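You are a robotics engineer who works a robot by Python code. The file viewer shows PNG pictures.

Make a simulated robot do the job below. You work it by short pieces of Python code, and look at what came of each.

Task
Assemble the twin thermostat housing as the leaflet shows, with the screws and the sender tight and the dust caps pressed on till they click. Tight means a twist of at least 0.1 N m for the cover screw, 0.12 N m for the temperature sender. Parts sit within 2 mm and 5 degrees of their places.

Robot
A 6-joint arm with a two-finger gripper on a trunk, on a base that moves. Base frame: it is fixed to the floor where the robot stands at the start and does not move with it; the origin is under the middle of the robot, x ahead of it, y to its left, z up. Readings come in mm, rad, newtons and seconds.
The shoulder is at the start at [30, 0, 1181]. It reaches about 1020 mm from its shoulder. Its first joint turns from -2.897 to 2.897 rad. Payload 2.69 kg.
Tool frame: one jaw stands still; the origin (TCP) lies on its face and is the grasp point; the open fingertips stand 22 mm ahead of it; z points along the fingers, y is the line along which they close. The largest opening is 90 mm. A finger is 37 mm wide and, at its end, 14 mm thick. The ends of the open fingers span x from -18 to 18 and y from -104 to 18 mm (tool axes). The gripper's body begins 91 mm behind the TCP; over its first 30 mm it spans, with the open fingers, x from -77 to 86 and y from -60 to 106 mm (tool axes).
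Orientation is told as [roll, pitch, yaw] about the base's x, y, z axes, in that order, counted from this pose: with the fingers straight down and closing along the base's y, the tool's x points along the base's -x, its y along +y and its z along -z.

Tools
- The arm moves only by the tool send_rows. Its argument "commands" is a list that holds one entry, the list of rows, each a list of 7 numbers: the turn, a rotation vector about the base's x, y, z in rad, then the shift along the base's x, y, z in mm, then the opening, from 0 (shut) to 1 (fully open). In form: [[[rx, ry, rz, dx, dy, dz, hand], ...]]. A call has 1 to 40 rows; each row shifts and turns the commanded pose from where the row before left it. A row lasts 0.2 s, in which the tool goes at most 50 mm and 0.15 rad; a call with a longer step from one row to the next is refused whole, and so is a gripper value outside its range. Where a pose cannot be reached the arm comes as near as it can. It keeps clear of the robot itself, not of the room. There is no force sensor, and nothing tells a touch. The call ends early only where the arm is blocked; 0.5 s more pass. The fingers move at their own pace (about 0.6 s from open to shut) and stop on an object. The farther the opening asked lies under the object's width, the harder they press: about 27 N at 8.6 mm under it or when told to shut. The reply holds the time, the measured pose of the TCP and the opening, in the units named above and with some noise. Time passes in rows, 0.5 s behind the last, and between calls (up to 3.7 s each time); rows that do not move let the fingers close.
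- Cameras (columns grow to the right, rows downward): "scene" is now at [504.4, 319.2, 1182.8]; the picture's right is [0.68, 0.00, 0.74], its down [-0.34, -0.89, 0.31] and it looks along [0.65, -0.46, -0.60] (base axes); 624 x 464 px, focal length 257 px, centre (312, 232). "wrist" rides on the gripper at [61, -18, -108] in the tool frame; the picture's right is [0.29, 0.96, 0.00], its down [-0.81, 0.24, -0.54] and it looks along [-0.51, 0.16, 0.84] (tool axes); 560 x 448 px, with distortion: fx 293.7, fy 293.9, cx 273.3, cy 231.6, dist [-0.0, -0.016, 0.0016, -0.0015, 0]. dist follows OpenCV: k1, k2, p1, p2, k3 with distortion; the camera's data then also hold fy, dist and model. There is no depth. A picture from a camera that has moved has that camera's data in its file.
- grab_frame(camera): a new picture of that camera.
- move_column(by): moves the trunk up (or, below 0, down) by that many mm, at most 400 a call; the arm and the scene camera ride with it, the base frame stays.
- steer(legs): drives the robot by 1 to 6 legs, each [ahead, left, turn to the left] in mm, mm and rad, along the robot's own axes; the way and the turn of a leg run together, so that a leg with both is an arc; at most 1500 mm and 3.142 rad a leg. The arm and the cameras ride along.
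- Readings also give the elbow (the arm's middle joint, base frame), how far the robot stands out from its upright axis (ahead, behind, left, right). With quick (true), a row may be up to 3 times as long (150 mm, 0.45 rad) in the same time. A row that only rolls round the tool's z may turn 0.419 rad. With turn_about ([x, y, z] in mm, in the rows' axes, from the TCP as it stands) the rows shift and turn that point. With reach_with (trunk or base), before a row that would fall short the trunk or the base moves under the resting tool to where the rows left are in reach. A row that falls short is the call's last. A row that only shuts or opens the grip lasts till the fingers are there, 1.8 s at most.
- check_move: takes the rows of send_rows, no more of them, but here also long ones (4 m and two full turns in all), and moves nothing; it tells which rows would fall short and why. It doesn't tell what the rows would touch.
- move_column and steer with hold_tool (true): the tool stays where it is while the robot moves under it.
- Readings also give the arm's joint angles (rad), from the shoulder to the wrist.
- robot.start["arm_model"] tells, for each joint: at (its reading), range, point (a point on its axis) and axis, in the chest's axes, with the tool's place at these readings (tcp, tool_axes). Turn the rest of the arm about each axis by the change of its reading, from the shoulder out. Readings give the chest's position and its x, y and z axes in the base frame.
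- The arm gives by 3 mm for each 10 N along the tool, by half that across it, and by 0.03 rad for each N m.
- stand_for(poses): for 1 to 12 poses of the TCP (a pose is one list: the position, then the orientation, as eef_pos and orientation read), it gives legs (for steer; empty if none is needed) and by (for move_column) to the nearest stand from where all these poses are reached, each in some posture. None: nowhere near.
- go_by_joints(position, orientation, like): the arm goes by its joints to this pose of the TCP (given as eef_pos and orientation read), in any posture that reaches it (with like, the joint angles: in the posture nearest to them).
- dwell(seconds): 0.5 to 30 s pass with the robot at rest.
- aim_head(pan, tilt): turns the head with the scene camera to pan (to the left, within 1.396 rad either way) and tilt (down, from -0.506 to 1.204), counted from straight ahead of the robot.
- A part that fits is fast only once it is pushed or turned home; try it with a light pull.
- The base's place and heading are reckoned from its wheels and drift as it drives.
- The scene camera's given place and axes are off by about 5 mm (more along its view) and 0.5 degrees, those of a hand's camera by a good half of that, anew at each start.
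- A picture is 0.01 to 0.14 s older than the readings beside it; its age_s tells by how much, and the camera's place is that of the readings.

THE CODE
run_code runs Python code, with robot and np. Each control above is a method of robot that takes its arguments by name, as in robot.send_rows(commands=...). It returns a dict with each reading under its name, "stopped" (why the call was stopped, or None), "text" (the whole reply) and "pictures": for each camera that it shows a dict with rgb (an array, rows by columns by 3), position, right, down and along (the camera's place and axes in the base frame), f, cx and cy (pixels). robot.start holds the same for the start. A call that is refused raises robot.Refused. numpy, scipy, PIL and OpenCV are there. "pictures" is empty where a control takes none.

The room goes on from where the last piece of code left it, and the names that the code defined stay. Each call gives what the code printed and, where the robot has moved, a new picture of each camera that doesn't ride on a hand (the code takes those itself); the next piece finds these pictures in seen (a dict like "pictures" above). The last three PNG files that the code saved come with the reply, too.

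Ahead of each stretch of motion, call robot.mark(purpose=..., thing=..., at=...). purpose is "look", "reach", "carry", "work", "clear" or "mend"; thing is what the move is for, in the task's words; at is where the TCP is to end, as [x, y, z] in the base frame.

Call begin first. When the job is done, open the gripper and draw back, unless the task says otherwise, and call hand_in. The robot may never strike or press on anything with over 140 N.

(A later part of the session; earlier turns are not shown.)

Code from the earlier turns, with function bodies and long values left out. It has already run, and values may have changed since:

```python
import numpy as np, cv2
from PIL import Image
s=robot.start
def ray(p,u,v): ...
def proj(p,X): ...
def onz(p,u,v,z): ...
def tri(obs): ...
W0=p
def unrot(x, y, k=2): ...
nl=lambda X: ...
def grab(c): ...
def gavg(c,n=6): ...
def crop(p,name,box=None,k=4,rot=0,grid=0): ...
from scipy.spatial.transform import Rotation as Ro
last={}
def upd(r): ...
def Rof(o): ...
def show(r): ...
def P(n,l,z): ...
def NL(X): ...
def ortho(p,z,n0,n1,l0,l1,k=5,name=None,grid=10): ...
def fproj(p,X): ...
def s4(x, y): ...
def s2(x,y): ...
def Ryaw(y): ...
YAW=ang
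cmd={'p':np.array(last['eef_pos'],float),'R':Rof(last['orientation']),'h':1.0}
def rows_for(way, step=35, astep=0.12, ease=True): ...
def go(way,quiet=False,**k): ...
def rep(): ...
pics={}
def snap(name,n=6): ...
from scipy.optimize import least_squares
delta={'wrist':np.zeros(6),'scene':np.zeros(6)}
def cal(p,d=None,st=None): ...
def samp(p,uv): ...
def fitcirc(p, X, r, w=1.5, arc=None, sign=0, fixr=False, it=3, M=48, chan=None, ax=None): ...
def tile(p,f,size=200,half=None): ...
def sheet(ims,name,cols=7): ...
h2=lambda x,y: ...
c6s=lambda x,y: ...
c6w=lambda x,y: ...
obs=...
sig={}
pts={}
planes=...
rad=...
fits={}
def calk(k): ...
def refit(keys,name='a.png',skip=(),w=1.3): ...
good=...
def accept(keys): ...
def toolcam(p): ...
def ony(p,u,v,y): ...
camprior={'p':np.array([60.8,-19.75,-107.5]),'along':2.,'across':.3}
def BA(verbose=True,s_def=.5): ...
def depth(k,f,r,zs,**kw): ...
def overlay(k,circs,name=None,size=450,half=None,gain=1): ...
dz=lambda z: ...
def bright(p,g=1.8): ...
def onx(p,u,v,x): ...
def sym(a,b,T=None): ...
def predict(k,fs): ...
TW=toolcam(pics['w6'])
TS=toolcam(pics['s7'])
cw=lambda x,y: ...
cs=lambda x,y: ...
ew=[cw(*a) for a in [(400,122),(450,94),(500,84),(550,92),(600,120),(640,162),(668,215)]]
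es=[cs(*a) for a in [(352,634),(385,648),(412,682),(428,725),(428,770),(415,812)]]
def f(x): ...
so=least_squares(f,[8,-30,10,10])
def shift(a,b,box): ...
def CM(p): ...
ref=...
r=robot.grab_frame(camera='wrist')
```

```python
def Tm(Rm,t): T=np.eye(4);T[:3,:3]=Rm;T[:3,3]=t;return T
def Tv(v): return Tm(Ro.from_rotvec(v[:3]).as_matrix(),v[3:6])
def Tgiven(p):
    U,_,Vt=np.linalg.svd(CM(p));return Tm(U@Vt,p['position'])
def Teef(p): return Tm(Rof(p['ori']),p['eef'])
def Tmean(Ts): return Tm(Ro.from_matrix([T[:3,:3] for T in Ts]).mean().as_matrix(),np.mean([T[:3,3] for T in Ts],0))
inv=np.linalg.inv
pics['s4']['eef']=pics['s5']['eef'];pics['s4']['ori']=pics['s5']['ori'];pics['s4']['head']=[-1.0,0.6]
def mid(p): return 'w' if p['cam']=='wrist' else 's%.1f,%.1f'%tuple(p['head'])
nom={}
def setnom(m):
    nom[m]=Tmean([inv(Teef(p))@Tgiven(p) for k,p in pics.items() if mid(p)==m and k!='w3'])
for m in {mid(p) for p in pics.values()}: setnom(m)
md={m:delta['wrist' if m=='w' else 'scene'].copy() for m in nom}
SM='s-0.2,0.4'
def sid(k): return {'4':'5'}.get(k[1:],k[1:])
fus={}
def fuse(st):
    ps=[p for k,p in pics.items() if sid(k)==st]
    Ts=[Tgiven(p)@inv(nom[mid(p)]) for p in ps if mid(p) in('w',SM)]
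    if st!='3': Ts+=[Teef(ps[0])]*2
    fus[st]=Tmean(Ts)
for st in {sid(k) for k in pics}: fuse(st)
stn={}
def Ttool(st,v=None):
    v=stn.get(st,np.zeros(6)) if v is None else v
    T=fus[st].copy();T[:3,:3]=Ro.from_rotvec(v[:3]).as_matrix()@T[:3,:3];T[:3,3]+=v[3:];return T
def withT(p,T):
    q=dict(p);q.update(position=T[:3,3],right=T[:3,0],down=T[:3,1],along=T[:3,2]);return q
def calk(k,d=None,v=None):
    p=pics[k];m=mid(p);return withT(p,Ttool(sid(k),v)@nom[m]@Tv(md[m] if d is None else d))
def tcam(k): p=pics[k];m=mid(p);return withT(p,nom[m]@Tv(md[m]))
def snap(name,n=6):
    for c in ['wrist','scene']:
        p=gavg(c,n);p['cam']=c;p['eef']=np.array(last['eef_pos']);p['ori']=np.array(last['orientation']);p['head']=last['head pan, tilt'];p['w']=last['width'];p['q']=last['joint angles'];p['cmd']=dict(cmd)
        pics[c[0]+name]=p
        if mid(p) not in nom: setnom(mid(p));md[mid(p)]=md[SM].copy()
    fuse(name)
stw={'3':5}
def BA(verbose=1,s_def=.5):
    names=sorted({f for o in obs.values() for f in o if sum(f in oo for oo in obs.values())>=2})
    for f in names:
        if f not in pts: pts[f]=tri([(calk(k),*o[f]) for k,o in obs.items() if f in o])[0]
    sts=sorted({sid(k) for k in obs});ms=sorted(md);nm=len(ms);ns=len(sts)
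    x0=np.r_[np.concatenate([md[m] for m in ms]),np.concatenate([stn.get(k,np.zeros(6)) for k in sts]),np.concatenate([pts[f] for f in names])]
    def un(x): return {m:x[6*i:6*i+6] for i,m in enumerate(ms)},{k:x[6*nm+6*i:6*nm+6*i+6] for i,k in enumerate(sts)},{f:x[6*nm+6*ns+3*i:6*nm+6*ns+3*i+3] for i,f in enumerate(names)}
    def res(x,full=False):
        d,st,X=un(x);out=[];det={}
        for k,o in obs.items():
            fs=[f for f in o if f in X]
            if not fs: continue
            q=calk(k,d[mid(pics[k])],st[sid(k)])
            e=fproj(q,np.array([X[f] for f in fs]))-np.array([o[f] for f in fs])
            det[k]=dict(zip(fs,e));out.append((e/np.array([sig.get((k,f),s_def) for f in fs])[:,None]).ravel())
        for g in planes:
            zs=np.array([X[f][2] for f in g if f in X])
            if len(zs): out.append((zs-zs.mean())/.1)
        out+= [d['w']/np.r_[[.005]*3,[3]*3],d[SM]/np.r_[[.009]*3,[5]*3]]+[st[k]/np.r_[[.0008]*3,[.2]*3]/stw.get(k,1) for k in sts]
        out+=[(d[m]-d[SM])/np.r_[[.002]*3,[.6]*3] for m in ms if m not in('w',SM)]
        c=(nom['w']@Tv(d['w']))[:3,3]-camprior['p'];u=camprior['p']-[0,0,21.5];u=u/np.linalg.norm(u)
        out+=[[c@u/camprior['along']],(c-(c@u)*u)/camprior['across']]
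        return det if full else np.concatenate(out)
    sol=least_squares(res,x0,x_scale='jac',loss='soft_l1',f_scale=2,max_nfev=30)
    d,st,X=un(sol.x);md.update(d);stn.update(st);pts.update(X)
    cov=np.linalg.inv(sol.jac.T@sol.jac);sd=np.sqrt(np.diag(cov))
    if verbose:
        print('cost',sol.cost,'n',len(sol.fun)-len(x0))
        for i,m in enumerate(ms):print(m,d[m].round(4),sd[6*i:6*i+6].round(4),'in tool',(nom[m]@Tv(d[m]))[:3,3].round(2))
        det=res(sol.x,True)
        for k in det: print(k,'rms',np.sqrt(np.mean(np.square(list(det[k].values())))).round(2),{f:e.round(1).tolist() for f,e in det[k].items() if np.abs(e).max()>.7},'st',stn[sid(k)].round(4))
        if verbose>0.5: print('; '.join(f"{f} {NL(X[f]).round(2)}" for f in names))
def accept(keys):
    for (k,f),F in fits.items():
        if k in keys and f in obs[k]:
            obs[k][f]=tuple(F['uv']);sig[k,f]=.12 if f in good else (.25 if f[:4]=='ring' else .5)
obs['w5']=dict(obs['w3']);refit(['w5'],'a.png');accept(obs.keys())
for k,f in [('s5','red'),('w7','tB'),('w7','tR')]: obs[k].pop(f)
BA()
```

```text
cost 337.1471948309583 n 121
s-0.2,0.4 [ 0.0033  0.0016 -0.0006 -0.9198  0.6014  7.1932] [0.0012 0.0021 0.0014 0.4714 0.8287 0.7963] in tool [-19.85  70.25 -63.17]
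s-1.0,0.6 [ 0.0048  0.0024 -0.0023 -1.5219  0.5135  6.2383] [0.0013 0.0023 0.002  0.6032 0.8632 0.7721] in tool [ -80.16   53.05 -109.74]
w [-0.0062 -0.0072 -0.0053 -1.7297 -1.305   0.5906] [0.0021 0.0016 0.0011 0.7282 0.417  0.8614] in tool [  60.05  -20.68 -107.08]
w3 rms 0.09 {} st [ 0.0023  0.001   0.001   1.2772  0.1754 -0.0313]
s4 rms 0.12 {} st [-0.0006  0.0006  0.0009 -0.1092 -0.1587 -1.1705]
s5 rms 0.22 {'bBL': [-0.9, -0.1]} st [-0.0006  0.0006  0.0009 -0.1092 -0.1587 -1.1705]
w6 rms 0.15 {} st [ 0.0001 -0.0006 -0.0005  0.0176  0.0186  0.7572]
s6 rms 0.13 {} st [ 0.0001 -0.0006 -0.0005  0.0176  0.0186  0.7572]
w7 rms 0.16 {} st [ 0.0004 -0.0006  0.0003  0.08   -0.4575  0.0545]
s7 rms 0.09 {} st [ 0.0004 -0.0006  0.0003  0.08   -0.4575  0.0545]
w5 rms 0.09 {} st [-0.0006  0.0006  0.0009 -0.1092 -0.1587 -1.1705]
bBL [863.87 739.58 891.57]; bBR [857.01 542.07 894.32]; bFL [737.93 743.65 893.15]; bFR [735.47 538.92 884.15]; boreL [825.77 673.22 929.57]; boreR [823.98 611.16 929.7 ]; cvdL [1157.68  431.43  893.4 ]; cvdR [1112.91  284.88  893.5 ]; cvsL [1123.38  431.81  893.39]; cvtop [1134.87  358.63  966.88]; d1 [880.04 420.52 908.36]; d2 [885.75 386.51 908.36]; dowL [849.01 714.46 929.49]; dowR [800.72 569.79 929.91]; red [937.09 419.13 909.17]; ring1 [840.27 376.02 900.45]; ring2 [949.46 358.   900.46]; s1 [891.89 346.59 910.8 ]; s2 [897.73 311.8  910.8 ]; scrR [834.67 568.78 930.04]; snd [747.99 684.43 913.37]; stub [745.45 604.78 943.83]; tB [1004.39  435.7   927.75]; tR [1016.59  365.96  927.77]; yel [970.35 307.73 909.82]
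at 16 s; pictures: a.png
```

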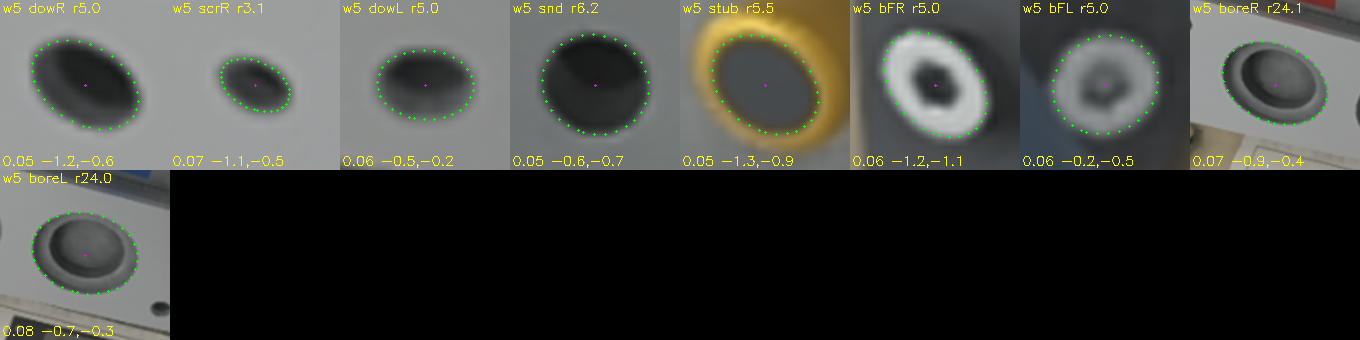

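```python
pts['bFR']=onz(calk('w5'),*obs['w5']['bFR'],894)
for f in ['bFL','bBL','bBR','bFR']: pts[f][2]=895
BA(0);BA()
```

```text
cost 19.518926469999073 n 121
s-0.2,0.4 [ 0.0083 -0.0024 -0.0005 -1.4236 -0.4552  5.5435] [0.0009 0.0015 0.0012 0.3832 0.5301 0.6639] in tool [-19.14  71.89 -64.12]
s-1.0,0.6 [ 0.0074 -0.0033 -0.001  -1.2061 -0.23    4.6609] [0.0011 0.0018 0.0018 0.5085 0.6173 0.6092] in tool [ -79.59   54.55 -110.48]
w [-0.0053 -0.0005 -0.0009 -0.6836 -1.2814 -0.1907] [0.0016 0.0012 0.0009 0.297  0.3103 0.7772] in tool [  60.73  -19.8  -107.75]
w3 rms 0.03 {} st [ 0.0028 -0.      0.0007  1.3281  0.2807  1.1144]
s4 rms 0.09 {} st [-0.0004 -0.0002  0.0004 -0.0273 -0.0608 -0.0675]
s5 rms 0.08 {} st [-0.0004 -0.0002  0.0004 -0.0273 -0.0608 -0.0675]
w6 rms 0.1 {} st [-0.0004 -0.0005 -0.0004 -0.0134  0.0213  0.3953]
s6 rms 0.1 {} st [-0.0004 -0.0005 -0.0004 -0.0134  0.0213  0.3953]
w7 rms 0.1 {} st [ 0.0007  0.0006 -0.     -0.0037  0.0278 -0.3277]
s7 rms 0.06 {} st [ 0.0007  0.0006 -0.     -0.0037  0.0278 -0.3277]
w5 rms 0.03 {} st [-0.0004 -0.0002  0.0004 -0.0273 -0.0608 -0.0675]
bBL [861.79 742.56 895.59]; bBR [855.57 544.55 895.61]; bFL [736.64 746.39 895.62]; bFR [730.51 548.54 895.61]; boreL [824.63 675.64 930.65]; boreR [822.68 613.67 930.65]; cvdL [1156.45  433.83  892.28]; cvdR [1110.7   287.91  892.31]; cvsL [1122.26  434.2   892.3 ]; cvtop [1133.69  360.68  965.55]; d1 [878.71 422.96 908.14]; d2 [884.28 389.02 908.14]; dowL [847.96 716.92 930.68]; dowR [799.38 572.31 930.66]; red [935.75 421.54 908.87]; ring1 [838.86 378.4  899.86]; ring2 [947.96 360.52 899.87]; s1 [890.54 348.9  910.09]; s2 [896.26 314.24 910.09]; scrR [833.35 571.26 930.68]; snd [746.8  687.02 914.83]; stub [744.23 607.15 944.82]; tB [1003.35  437.93  927.16]; tR [1014.96  368.46  927.16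]; yel [968.75 310.4  909.04]
at 16 s; pictures: none, as the robot has not moved
```

```python
robot.mark(purpose='look',thing='dowel pin',at=last['eef_pos'])
upd(robot.aim_head(pan=-0.55,tilt=0.6));rep()
snap('8')
crop(bright(pics['s8'],1.6),'a.png',(0,120,330,464),k=4,grid=20)
TS8=tcam('s8');TW=tcam('w7');print(TS8['position'])
for X in [[-13.3,-31.8,-29.7],[-13.7,-21.1,11],[-15,0,21.5],[-15,0,-45]]:print(X,fproj(TS8,X))
```

```text
t 17.6 nl [878.7 427.4 948.7] err [-0.3 -1.6  0.7] rot err [ 0.0028 -0.0009 -0.0012] w 18.4 q [0.127, 0.541, 0.0, 2.154, 0.007, 0.445, -0.143] chest z 1180.9 None
[-48.91267731  54.64435916 -80.06055771]
[-13.3, -31.8, -29.7] [[ 99.62911585 450.44749601]]
[-13.7, -21.1, 11] [[ 94.76494636 315.73941892]]
[-15, 0, 21.5] [[ 72.79847238 252.2814977 ]]
[-15, 0, -45] [[ 13.70392261 475.7471214 ]]
at 18 s; pictures: scene, a.png
```

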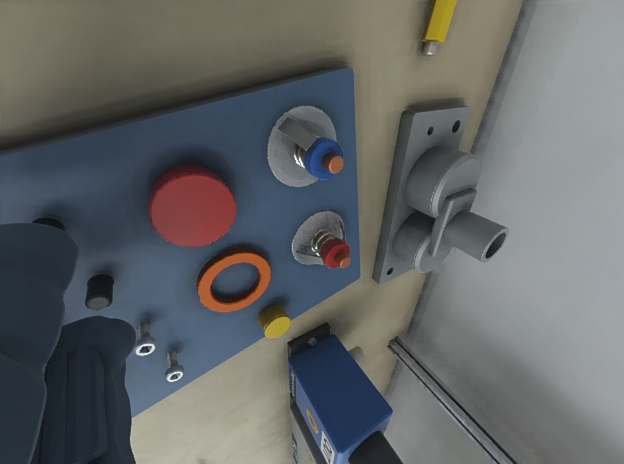

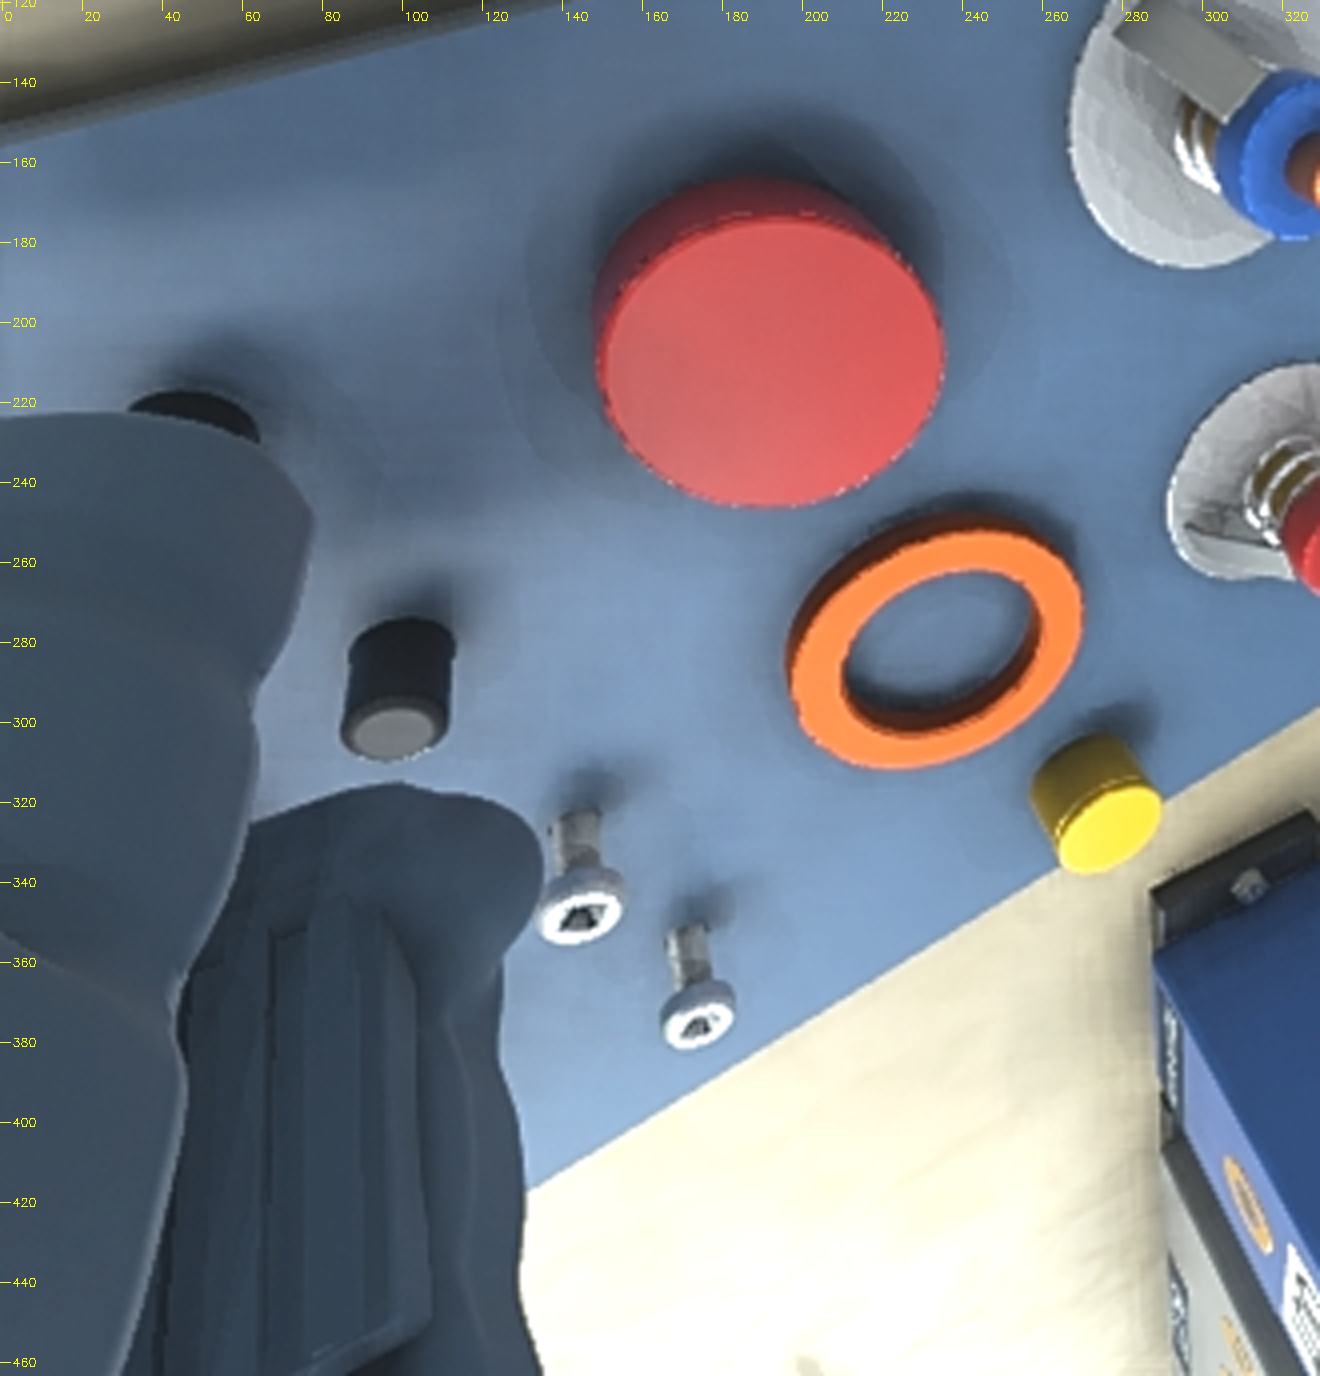

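```python
def stretch(p,lo,hi):
    b=dict(p);b['rgb']=np.clip((p['rgb'].astype(float)-lo)*255/(hi-lo),0,255).astype(np.uint8);return b
s8=gavg('scene',30);w8=gavg('wrist',30)
crop(stretch(s8,15,75),'a.png',(20,290,160,464),k=7,grid=10)
crop(stretch(w8,30,110),'b.png',(160,130,260,280),k=8,grid=10)
print(tri([(TS8,98,315),(TW,227.5,222)]));print(tri([(TS8,99,449),(TW,180,273)]))
print(tri([(TS8,77.5,249),(TW,267.5,222)]))
```

```text
(array([-14.13033041, -20.49237435,  11.13851652]), [array([-2.5, -1.2]), array([-1.6,  0.9])])
(array([-13.23777326, -31.39057952, -29.4011271 ]), [array([-0.3, -0.2]), array([-0.2,  0.2])])
(array([-15.63058015,  -0.18233489,  23.93407769]), [array([-1.2, -0.6]), array([-0.7,  0.3])])
at 18 s; pictures: a.png, b.png
```

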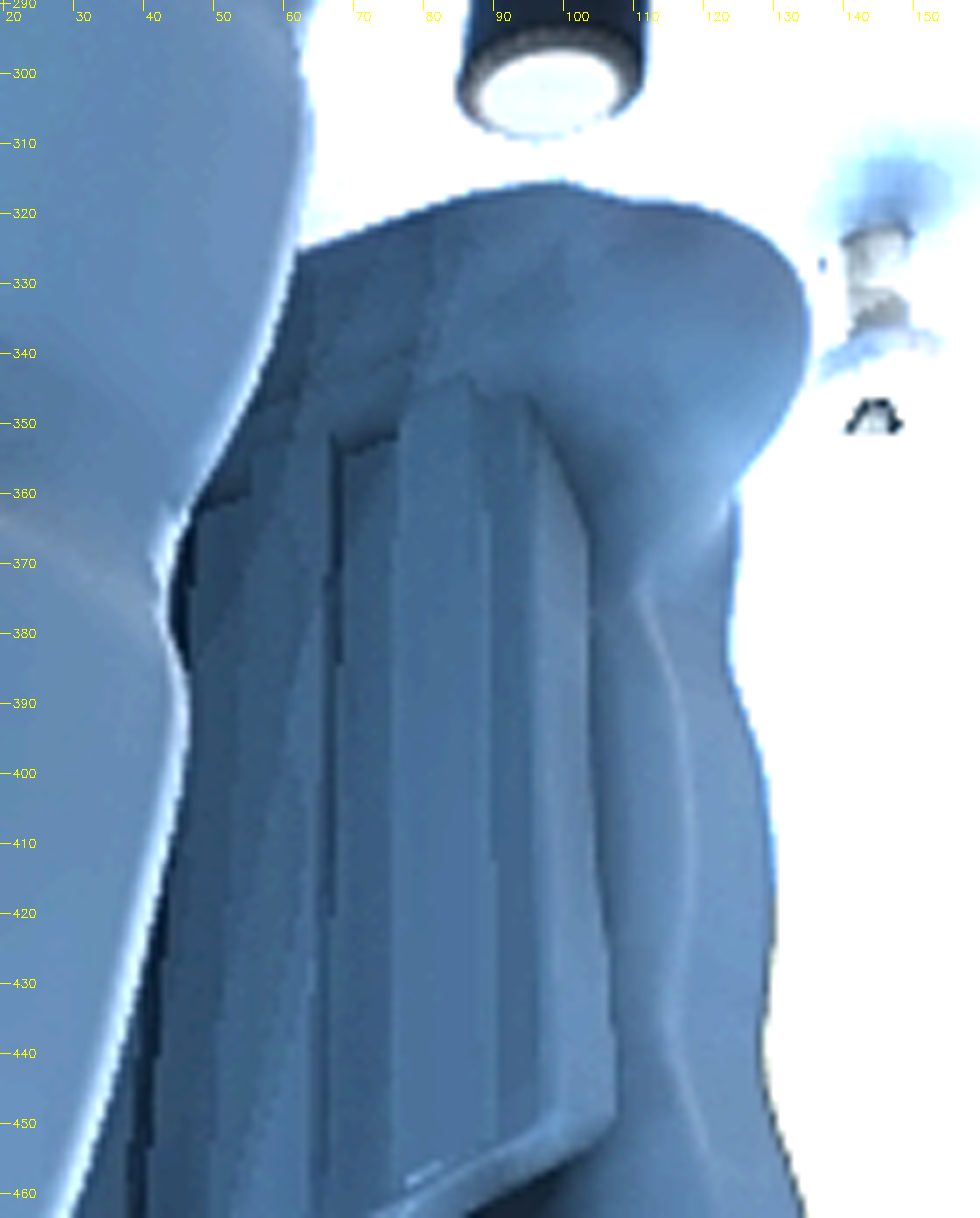

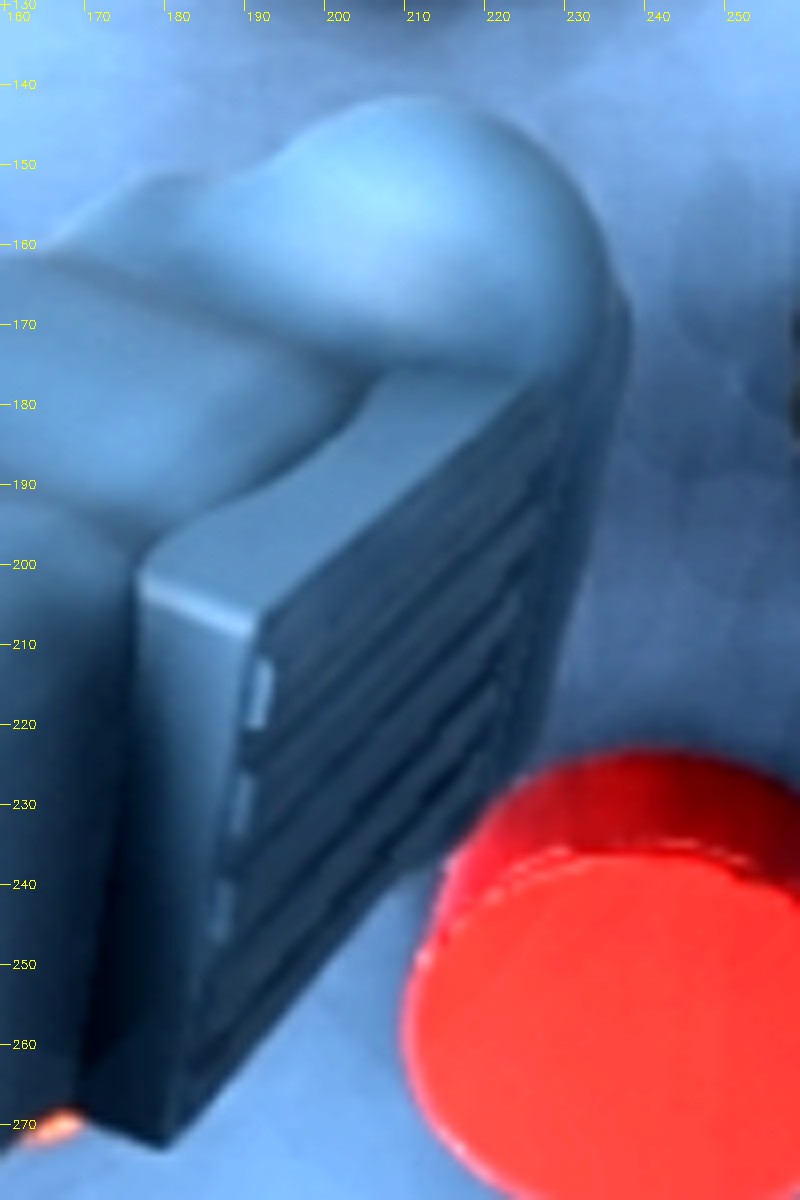

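```python
pics['s8']['rgb']=s8['rgb'];pics['w8']['rgb']=w8['rgb']
rad.update(d1=(3.8,-1),d2=(3.8,-1))
predict('w8',['ring1','s1','s2','red','bBR','cvdL','cvsL']);predict('s8',['red','ring2','yel','tB','cvsL','cvdR','cvdL','s1','s2','d2'])
refit(['w8','s8'],'a.png');accept(['w8','s8']);refit(['w8','s8'],'a.png');accept(['w8','s8'])
BA(.5)
def corner(k,uv,h=10,size=300,gain=1.3):
    p=pics[k];kk=size/2/h;A=np.array([[kk,0,size/2-kk*uv[0]],[0,kk,size/2-kk*uv[1]]])
    im=cv2.warpAffine(np.clip(p['rgb']*float(gain),0,255).astype(np.uint8),A,(size,size),flags=cv2.INTER_CUBIC)
    cv2.drawMarker(im,(size//2,size//2),(255,0,255),0,9);cv2.putText(im,k,(2,12),0,.45,(255,255,0),1);return im
cl={'s6':c6s(810,68),'w6':c6w(940,1083),'s7':(516.5,162.5),'s8':(353.5,68.5)}
X,e=tri([(calk(k),*v) for k,v in cl.items()]);print(NL(X),e)
cr={'s6':c6s(767,638),'w6':c6w(275,1022),'s8':(360,277)}
X2,e=tri([(calk(k),*v) for k,v in cr.items()]);print(NL(X2),e)
sheet([corner(k,v) for k,v in list(cl.items())+list(cr.items())],'b.png',4)
sheet([overlay(k,[(pts[f],3.8),(pts[f]-dz(1),4.75),(pts[f]-dz(13),5),(pts[f]-dz(15),5)],gain=2.2) for k,f in[('s8','d2'),('w8','d1'),('s7','d1'),('s6','d2'),('w6','d2'),('s5','d1')]],'c.png',3)
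print(NL(pts['d1']),NL(pts['d2']))
```

```text
cost 24.334477435372627 n 155
s-0.2,0.4 [ 0.0082 -0.0019 -0.0004 -1.3672 -0.4365  5.5777] [0.0009 0.0014 0.0011 0.3767 0.5031 0.6102] in tool [-19.2   71.86 -64.11]
s-0.5,0.6 [ 0.0069 -0.0007  0.0011 -1.3284 -0.2242  5.1581] [0.0014 0.0018 0.0014 0.4469 0.6054 0.5936] in tool [-48.76  54.67 -80.49]
s-1.0,0.6 [ 0.0074 -0.0028 -0.0009 -1.155  -0.2356  4.695 ] [0.0011 0.0017 0.0017 0.4893 0.5867 0.5694] in tool [ -79.64   54.53 -110.51]
w [-0.0056 -0.0008 -0.0012 -0.7126 -1.2535 -0.1464] [0.0015 0.0011 0.0009 0.2963 0.3102 0.7124] in tool [  60.68  -19.81 -107.73]
w3 rms 0.03 {} st [ 0.0029 -0.      0.0006  1.3422  0.2678  1.1675]
s4 rms 0.09 {} st [-0.0003 -0.0002  0.0004 -0.019  -0.0707 -0.0245]
s5 rms 0.09 {} st [-0.0003 -0.0002  0.0004 -0.019  -0.0707 -0.0245]
w6 rms 0.11 {} st [-0.0003 -0.0006 -0.0005  0.0019 -0.0156  0.5536]
s6 rms 0.11 {} st [-0.0003 -0.0006 -0.0005  0.0019 -0.0156  0.5536]
w7 rms 0.13 {} st [ 0.0008  0.0004 -0.0001  0.0411 -0.0386 -0.1758]
s7 rms 0.1 {} st [ 0.0008  0.0004 -0.0001  0.0411 -0.0386 -0.1758]
w5 rms 0.03 {} st [-0.0003 -0.0002  0.0004 -0.019  -0.0707 -0.0245]
w8 rms 0.08 {} st [-0.0001  0.0002  0.0003 -0.0693  0.1177 -0.2004]
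s8 rms 0.16 {} st [-0.0001  0.0002  0.0003 -0.0693  0.1177 -0.2004]
[1037.0155957   478.00656276  893.44239125] [array([0.4, 0.3]), array([-0.7,  0.6]), array([-0.3, -1.1]), array([-1.6, -0.6])]
[1067.57783158  300.09404215  891.61938494] [array([-0.1,  0.3]), array([-0. ,  0.1]), array([-0.1, -0.4])]
[878.91869372 422.8539701  908.2289504 ] [884.67561085 388.6419136  908.21898824]
at 18 s; pictures: a.png, b.png, c.png
```

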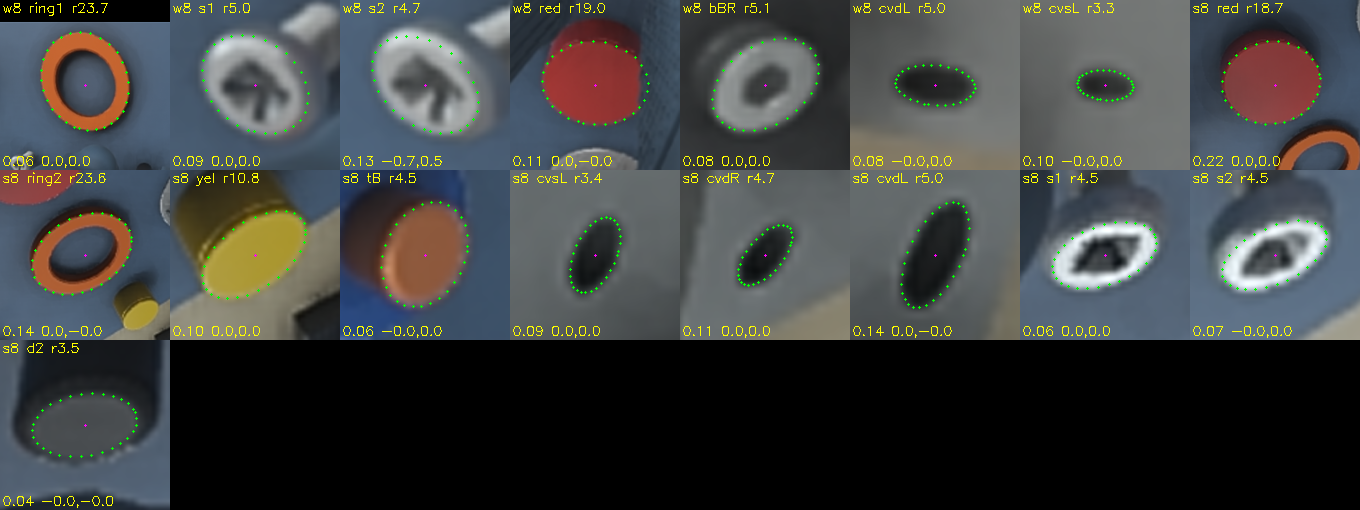

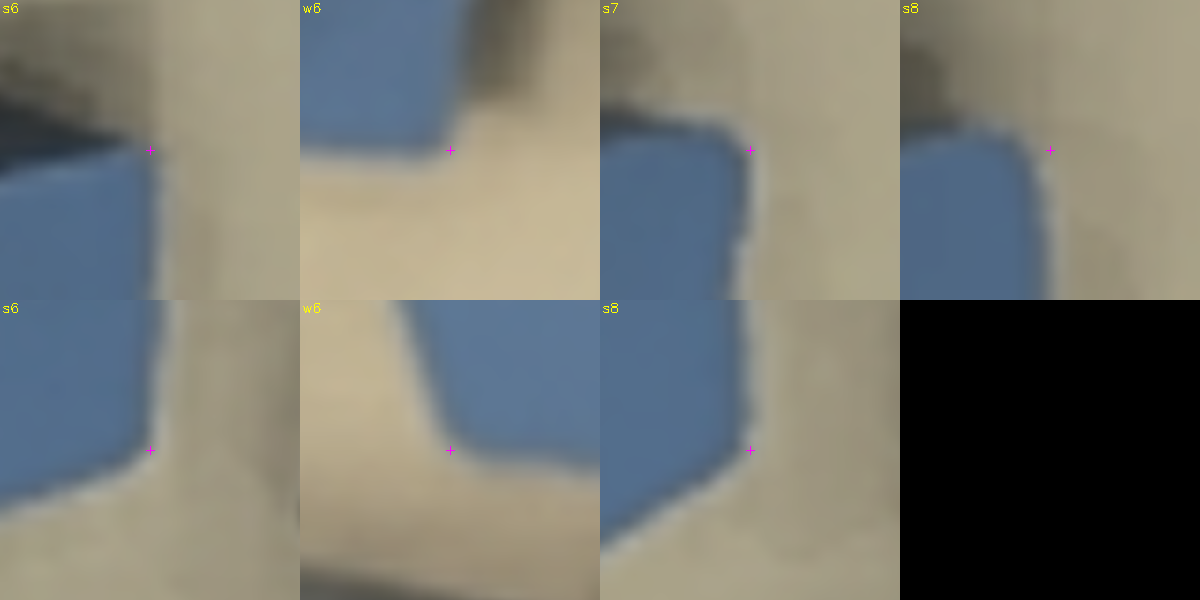

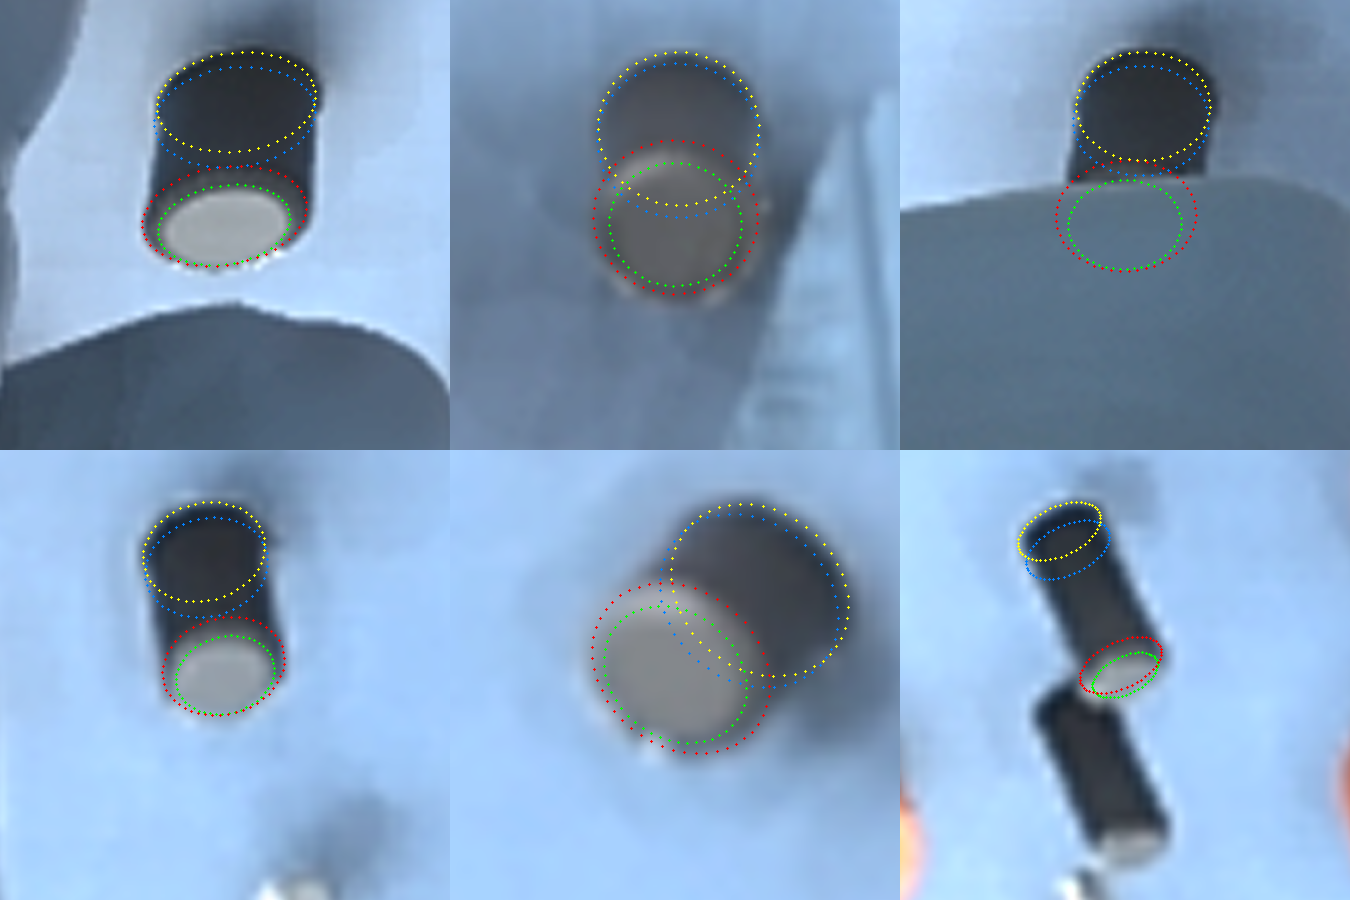

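```python
ZT=893.2
def Rh(phi,alpha=0,pitch=0): return Ryaw(YAW+np.radians(phi))@Ro.from_euler('x',-np.radians(alpha)).as_matrix()@Ro.from_euler('y',np.radians(pitch)).as_matrix()
def udir(phi): return Ryaw(YAW+np.radians(phi))@np.array([0,-1.,0])   # horizontal, towards the moving finger
TIP=np.array([0,0,22.])
def tcp_for(Xc,phi,alpha,s_,ztip):
    tip=np.array([Xc[0],Xc[1],ztip])-s_*udir(phi); return tip-Rh(phi,alpha)@TIP
present={'dowR','dowL','scrR','scrL','snd','stub','bFR','bFL','bBR','bBL','boreR','boreL','cvdL','cvdR','cvsL','cvtop','ring1','ring2','red','yel','s1','s2','tB','tR'}
rad.update(s1=(4.6,-1),s2=(4.6,-1),snd=(6.2,1),cvtop=(11.75,1),cvdL=(5,1),cvdR=(5,1),cvsL=(3.2,1),bFR=(5,-1),bFL=(5,-1),bBR=(5,-1),bBL=(5,-1),boreR=(24,1),boreL=(24,1),scrR=(3.1,1),scrL=(3.1,1))
pts['scrL']=onz(calk('s5'),*obs['s5']['scrL'],pts['scrR'][2])
def loc(name,fs=None,png='t.png',skip=(),quiet=False):
    fs=present if fs is None else fs
    for it in range(2):
        ims=[]
        for k in['w'+name,'s'+name]:
            q=calk(k);H,Wd=q['rgb'].shape[:2];obs[k]={}
            for f in sorted(fs):
                if (k[0],f) in skip: continue
                X=pts[f];u=fproj(q,X)[0];v=X-q['position']
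                if not(6<u[0]<Wd-6 and 6<u[1]<H-6 and v@q['along']>20) or -v[2]/np.linalg.norm(v)<.45: continue
                try: F=fitcirc(q,X,rad[f][0],w=1.3 if it==0 else .9,sign=rad[f][1])
                except Exception: continue
                ok=F['rms']<.17 and abs(F['r']-rad[f][0])<.32 and F['n']>36 and np.linalg.norm(F['X']-X)<(1.6 if it==0 else .8)
                if ok:
                    obs[k][f]=tuple(F['uv']);fits[k,f]=F;sig[k,f]=.12 if f in good else (.25 if f[:4]=='ring' else .5)
                    im=tile(q,F,140);cv2.putText(im,f"{k} {f} {F['r']:.1f}",(2,12),0,.4,(255,255,0),1);ims.append(im)
        def res(v):
            out=[v/np.r_[[.0008]*3,[.25]*3]]
            for k in['w'+name,'s'+name]:
                if obs[k]:
                    ff=list(obs[k]);q=calk(k,None,v)
                    out.append(((fproj(q,np.array([pts[f] for f in ff]))-np.array([obs[k][f] for f in ff]))/np.array([sig[k,f]*1.5 for f in ff])[:,None]).ravel())
            return np.concatenate(out)
        so=least_squares(res,np.zeros(6),loss='soft_l1',f_scale=1.5,x_scale=np.r_[[.001]*3,[.3]*3]);stn[name]=so.x
    if png and ims: sheet(ims,png,9)
    T=Ttool(name)
    if not quiet: print('loc',name,'n',len(ims),'cost %.1f'%so.cost,'corr',so.x.round(4),'tcp',NL(T[:3,3]).round(2),'vs cmd',(NL(T[:3,3])-NL(cmd['p'])).round(2),Ro.from_matrix(T[:3,:3]@cmd['R'].T).as_rotvec().round(4))
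    return T
phi,al=-105,13
pg=tcp_for(pts['d1'],phi,al,8.3,ZT+.5)
robot.mark(purpose='reach',thing='dowel pin',at=list(pg))
go([(pg+dz(22)-udir(phi)*1.5,Rh(phi,al),12/90)],astep=.14)
snap('9');T=loc('9');crop(pics['w9'],'a.png',k=2)
```

```text
t 21.3 nl [884.4 420.  938.5] err [ 0.8 -1.6  1.4] rot err [-0.0017  0.001  -0.0006] w 11.7 q [0.124, 0.52, 0.0, 2.295, -0.297, 0.103, 1.99] chest z 1180.9 None
loc 9 n 0 cost 0.0 corr [0. 0. 0. 0. 0. 0.] tcp [884.52 420.83 938.09] vs cmd [ 0.92 -0.77  0.95] [-0.001   0.0017 -0.0007]
at 21 s; pictures: scene, a.png
```

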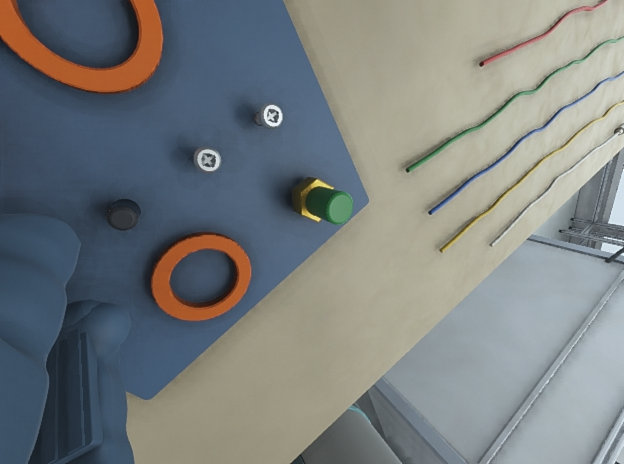

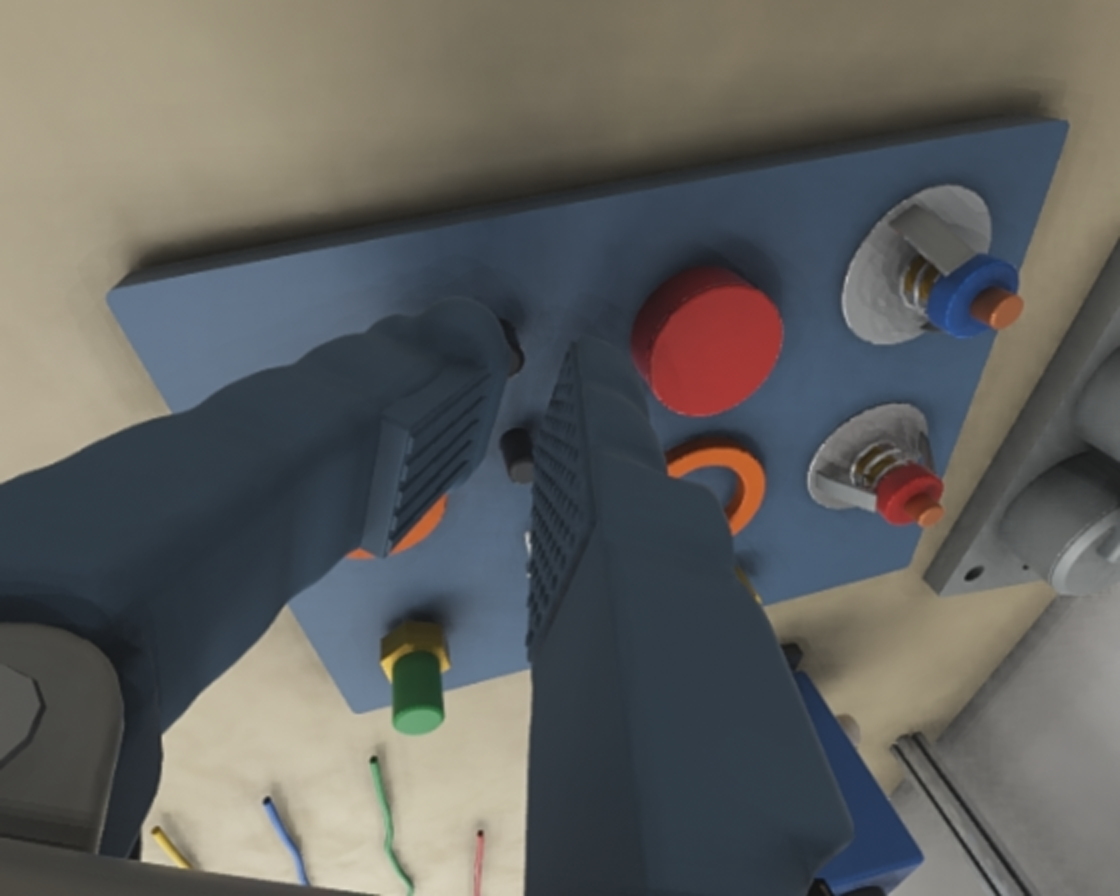

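```python
sheet([overlay(k,[(pts[f],r_)],size=330,gain=1.4,half=h) for k,f,r_,h in[('w9','red',19,55),('w9','tB',4.5,20),('w9','tR',4.5,20),('w9','cvdR',5,15),('s9','ring1',23.7,70),('s9','s1',4.6,25),('s9','s2',4.6,25),('s9','d2',3.6,28)]],'a.png',4)
for k in ['w9','s9']:
    p=pics[k];print(k,(inv(Teef(p))@Tgiven(p))[:3,3].round(2),nom[mid(p)][:3,3].round(2))
```

```text
w9 [  62.15  -18.95 -107.24] [  59.79  -18.8  -108.28]
s9 [-47.69  57.33 -84.78] [-47.6   57.39 -84.93]
at 21 s; pictures: a.png
```

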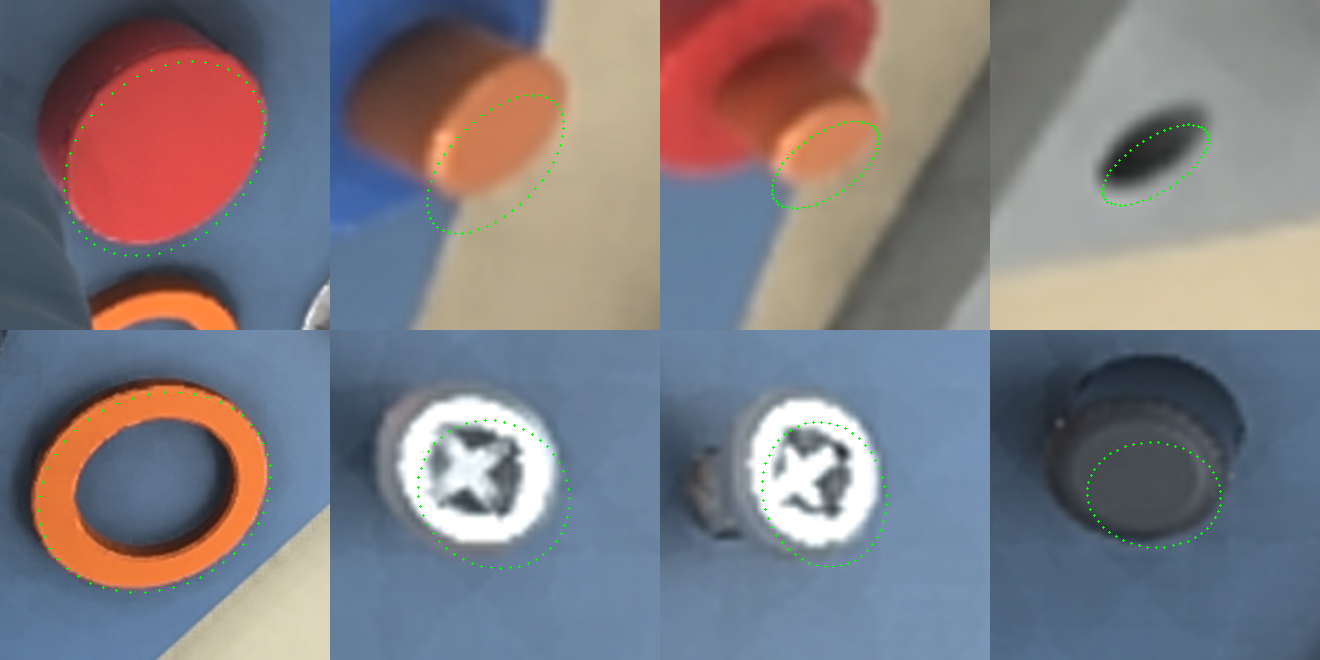

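```python
def fuse(st):
    ps=[p for k,p in pics.items() if sid(k)==st]
    Ts=[Tgiven(p)@inv(nom[mid(p)]) for p in ps if p['cam']=='scene']
    if st!='3': Ts+=[Teef(ps[0])]*2
    else: Ts=[Tgiven(ps[0])@inv(nom['w'])]
    fus[st]=Tmean(Ts)
for st in {sid(k) for k in pics}: fuse(st)
BA(0)
predict('w9',['red','tB','tR','cvdR']);predict('s9',['ring1','s1','s2','d2'])
for f,d in [('red',(-.5,-4.5)),('tB',(.4,-4.8)),('tR',(0,-3.5)),('cvdR',(-.5,-1.8))]: obs['w9'][f]=tuple(np.add(obs['w9'][f],d))
for f,d in [('ring1',(-2,-3)),('s1',(-2.5,-3.5)),('s2',(-1.8,-3.5)),('d2',(-2,-2))]: obs['s9'][f]=tuple(np.add(obs['s9'][f],d))
rad.update(d1=(3.6,-1),d2=(3.6,-1))
refit(['w9','s9'],'a.png');accept(['w9','s9']);refit(['w9','s9'],'a.png',w=.8);accept(['w9','s9'])
stw['9']=10;BA(.5)
print(NL(Ttool('9')[:3,3]),NL(pics['w9']['eef']))
stw['9']=1.5;BA(.5)
```

```text
cost 37.35034617834941 n 171
s-0.2,0.4 [ 0.0081 -0.0026 -0.0009 -1.4084 -0.4126  5.53  ] [0.0009 0.0014 0.0011 0.3658 0.4822 0.6045] in tool [-19.15  71.86 -64.15]
s-0.5,0.6 [ 0.0071 -0.0007  0.0006 -1.5738 -0.1031  5.1604] [0.0014 0.0017 0.0014 0.4409 0.5795 0.5735] in tool [-48.52  54.57 -80.42]
s-1.0,0.6 [ 0.0075 -0.0033 -0.0015 -1.1992 -0.2296  4.6559] [0.0011 0.0017 0.0017 0.4891 0.5664 0.5605] in tool [ -79.59   54.55 -110.49]
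w [-0.0047 -0.0005 -0.0014 -0.7488 -1.1972 -0.2698] [0.0015 0.0011 0.0009 0.2909 0.3145 0.6896] in tool [  60.68  -19.85 -107.87]
w3 rms 0.03 {} st [ 0.003  -0.0001  0.0006  1.2995  0.289   1.1595]
s4 rms 0.08 {} st [-0.0004 -0.0003  0.0005 -0.0015 -0.065  -0.0092]
s5 rms 0.09 {} st [-0.0004 -0.0003  0.0005 -0.0015 -0.065  -0.0092]
w6 rms 0.17 {} st [-0.0005 -0.0004 -0.0005 -0.0507  0.0217  0.3819]
s6 rms 0.12 {} st [-0.0005 -0.0004 -0.0005 -0.0507  0.0217  0.3819]
w7 rms 0.17 {} st [ 0.0009  0.0004 -0.0002  0.0453 -0.0579 -0.1627]
s7 rms 0.24 {} st [ 0.0009  0.0004 -0.0002  0.0453 -0.0579 -0.1627]
w5 rms 0.03 {} st [-0.0004 -0.0003  0.0005 -0.0015 -0.065  -0.0092]
w8 rms 0.14 {} st [-0.0002  0.0001  0.0004 -0.0218  0.0868 -0.1831]
s8 rms 0.15 {} st [-0.0002  0.0001  0.0004 -0.0218  0.0868 -0.1831]
w9 rms 0.83 {'red': [0.7, 1.4], 'tB': [-1.7, 0.5]} st [ 0.0087 -0.0093 -0.0008 -1.6248  0.3572  1.0386]
s9 rms 0.21 {} st [ 0.0087 -0.0093 -0.0008 -1.6248  0.3572  1.0386]
[882.7133621  419.8443623  939.49563415] [884.39350036 420.02760209 938.5       ]
cost 46.372133391249804 n 171
s-0.2,0.4 [ 0.0081 -0.0029 -0.0009 -1.014  -0.1928  5.7995] [0.0008 0.0011 0.001  0.2648 0.3308 0.5875] in tool [-19.57  71.54 -64.08]
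s-0.5,0.6 [ 0.0076 -0.0004  0.0004 -1.354   0.1465  5.6996] [0.0013 0.0016 0.0013 0.4059 0.4158 0.5373] in tool [-48.86  54.06 -80.28]
s-1.0,0.6 [ 0.0076 -0.0035 -0.0015 -0.9753 -0.1495  5.1572] [0.0011 0.0016 0.0016 0.4866 0.4273 0.5094] in tool [ -80.02   54.2  -110.48]
w [-0.0043 -0.0006 -0.0013 -1.1422 -0.9255 -0.097 ] [0.0012 0.0009 0.0009 0.245  0.3494 0.556 ] in tool [  60.26  -20.13 -107.87]
w3 rms 0.03 {} st [ 0.0031 -0.0001  0.0007  1.3159  0.3225  1.1345]
s4 rms 0.09 {} st [-0.0003 -0.0004  0.0005  0.015  -0.0279 -0.0258]
s5 rms 0.09 {} st [-0.0003 -0.0004  0.0005  0.015  -0.0279 -0.0258]
w6 rms 0.18 {} st [-0.0005 -0.0003 -0.0004 -0.0062 -0.0098  0.2962]
s6 rms 0.14 {} st [-0.0005 -0.0003 -0.0004 -0.0062 -0.0098  0.2962]
w7 rms 0.18 {} st [ 0.0009  0.0005 -0.0001  0.0661 -0.1043 -0.2495]
s7 rms 0.2 {} st [ 0.0009  0.0005 -0.0001  0.0661 -0.1043 -0.2495]
w5 rms 0.03 {} st [-0.0003 -0.0004  0.0005  0.015  -0.0279 -0.0258]
w8 rms 0.15 {} st [-0.0002  0.0002  0.0005  0.0096  0.0537 -0.2862]
s8 rms 0.21 {} st [-0.0002  0.0002  0.0005  0.0096  0.0537 -0.2862]
w9 rms 0.99 {'red': [0.7, 1.9], 'tB': [-0.9, 1.6]} st [ 0.0002 -0.0008 -0.0007 -0.3269  0.1696  0.6272]
s9 rms 0.31 {} st [ 0.0002 -0.0008 -0.0007 -0.3269  0.1696  0.6272]
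at 21 s; pictures: a.png
```

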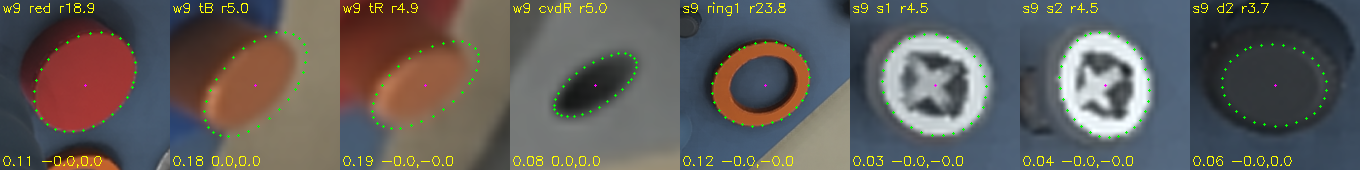

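```python
def edges(a,b,box,k=5,name='a.png'):
    x0,y0,x1,y1=box;out=[]
    for p in(a,b): out.append(cv2.resize(np.clip(p['rgb'][y0:y1,x0:x1]*1.7,0,255).astype(np.uint8),None,fx=k,fy=k,interpolation=cv2.INTER_CUBIC))
    Image.fromarray(np.hstack(out)).save(name)
edges(pics['s8'],pics['s9'],(0,200,140,464),4,'a.png');edges(pics['w8'],pics['w9'],(170,130,340,340),4,'b.png')
for k in ['s8','s9','w8','w9']:
    p=pics[k];Tt=inv(Teef(p))@Tgiven(p);print(k,p['head'],Tt[:3,3].round(2),Ro.from_matrix(Tt[:3,:3]@nom[mid(p)][:3,:3].T).as_rotvec().round(4))
print(last['text'])
```

```text
s8 [-0.548, 0.599] [-47.6   57.39 -84.93] [-0. -0. -0.]
s9 [-0.548, 0.599] [-47.69  57.33 -84.78] [-0.0001  0.0009 -0.0007]
w8 [-0.548, 0.599] [  59.66  -18.98 -108.56] [-0.0005 -0.0003 -0.0001]
w9 [-0.548, 0.599] [  62.15  -18.95 -107.24] [0.0031 0.0007 0.0004]
time: 21.3
eef_pos: [971.6, 120.7, 938.5]
orientation: [0.227, -0.002, -2.153]
width: 11.7
joint angles: [0.124, 0.52, 0.0, 2.295, -0.297, 0.103, 1.99]
elbow: [781.6, 221.9, 1513.4]
joints allow a turn about the tool's z of: [1.047, -5.061]
trunk travel left (down, up): [-250.0, 290.0]
robot x, y, heading: [542.5, 331.1, -0.333]
stands out: [558.0, 270.0, 270.0, 270.0]
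chest position: [545.7, 332.9, 1180.9]
chest axes: [[0.9461, -0.3239, -0.0027], [0.3239, 0.9461, 0.0003], [0.0024, -0.0012, 1.0]]
head pan, tilt: [-0.548, 0.599]
at 21 s; pictures: a.png, b.png
```

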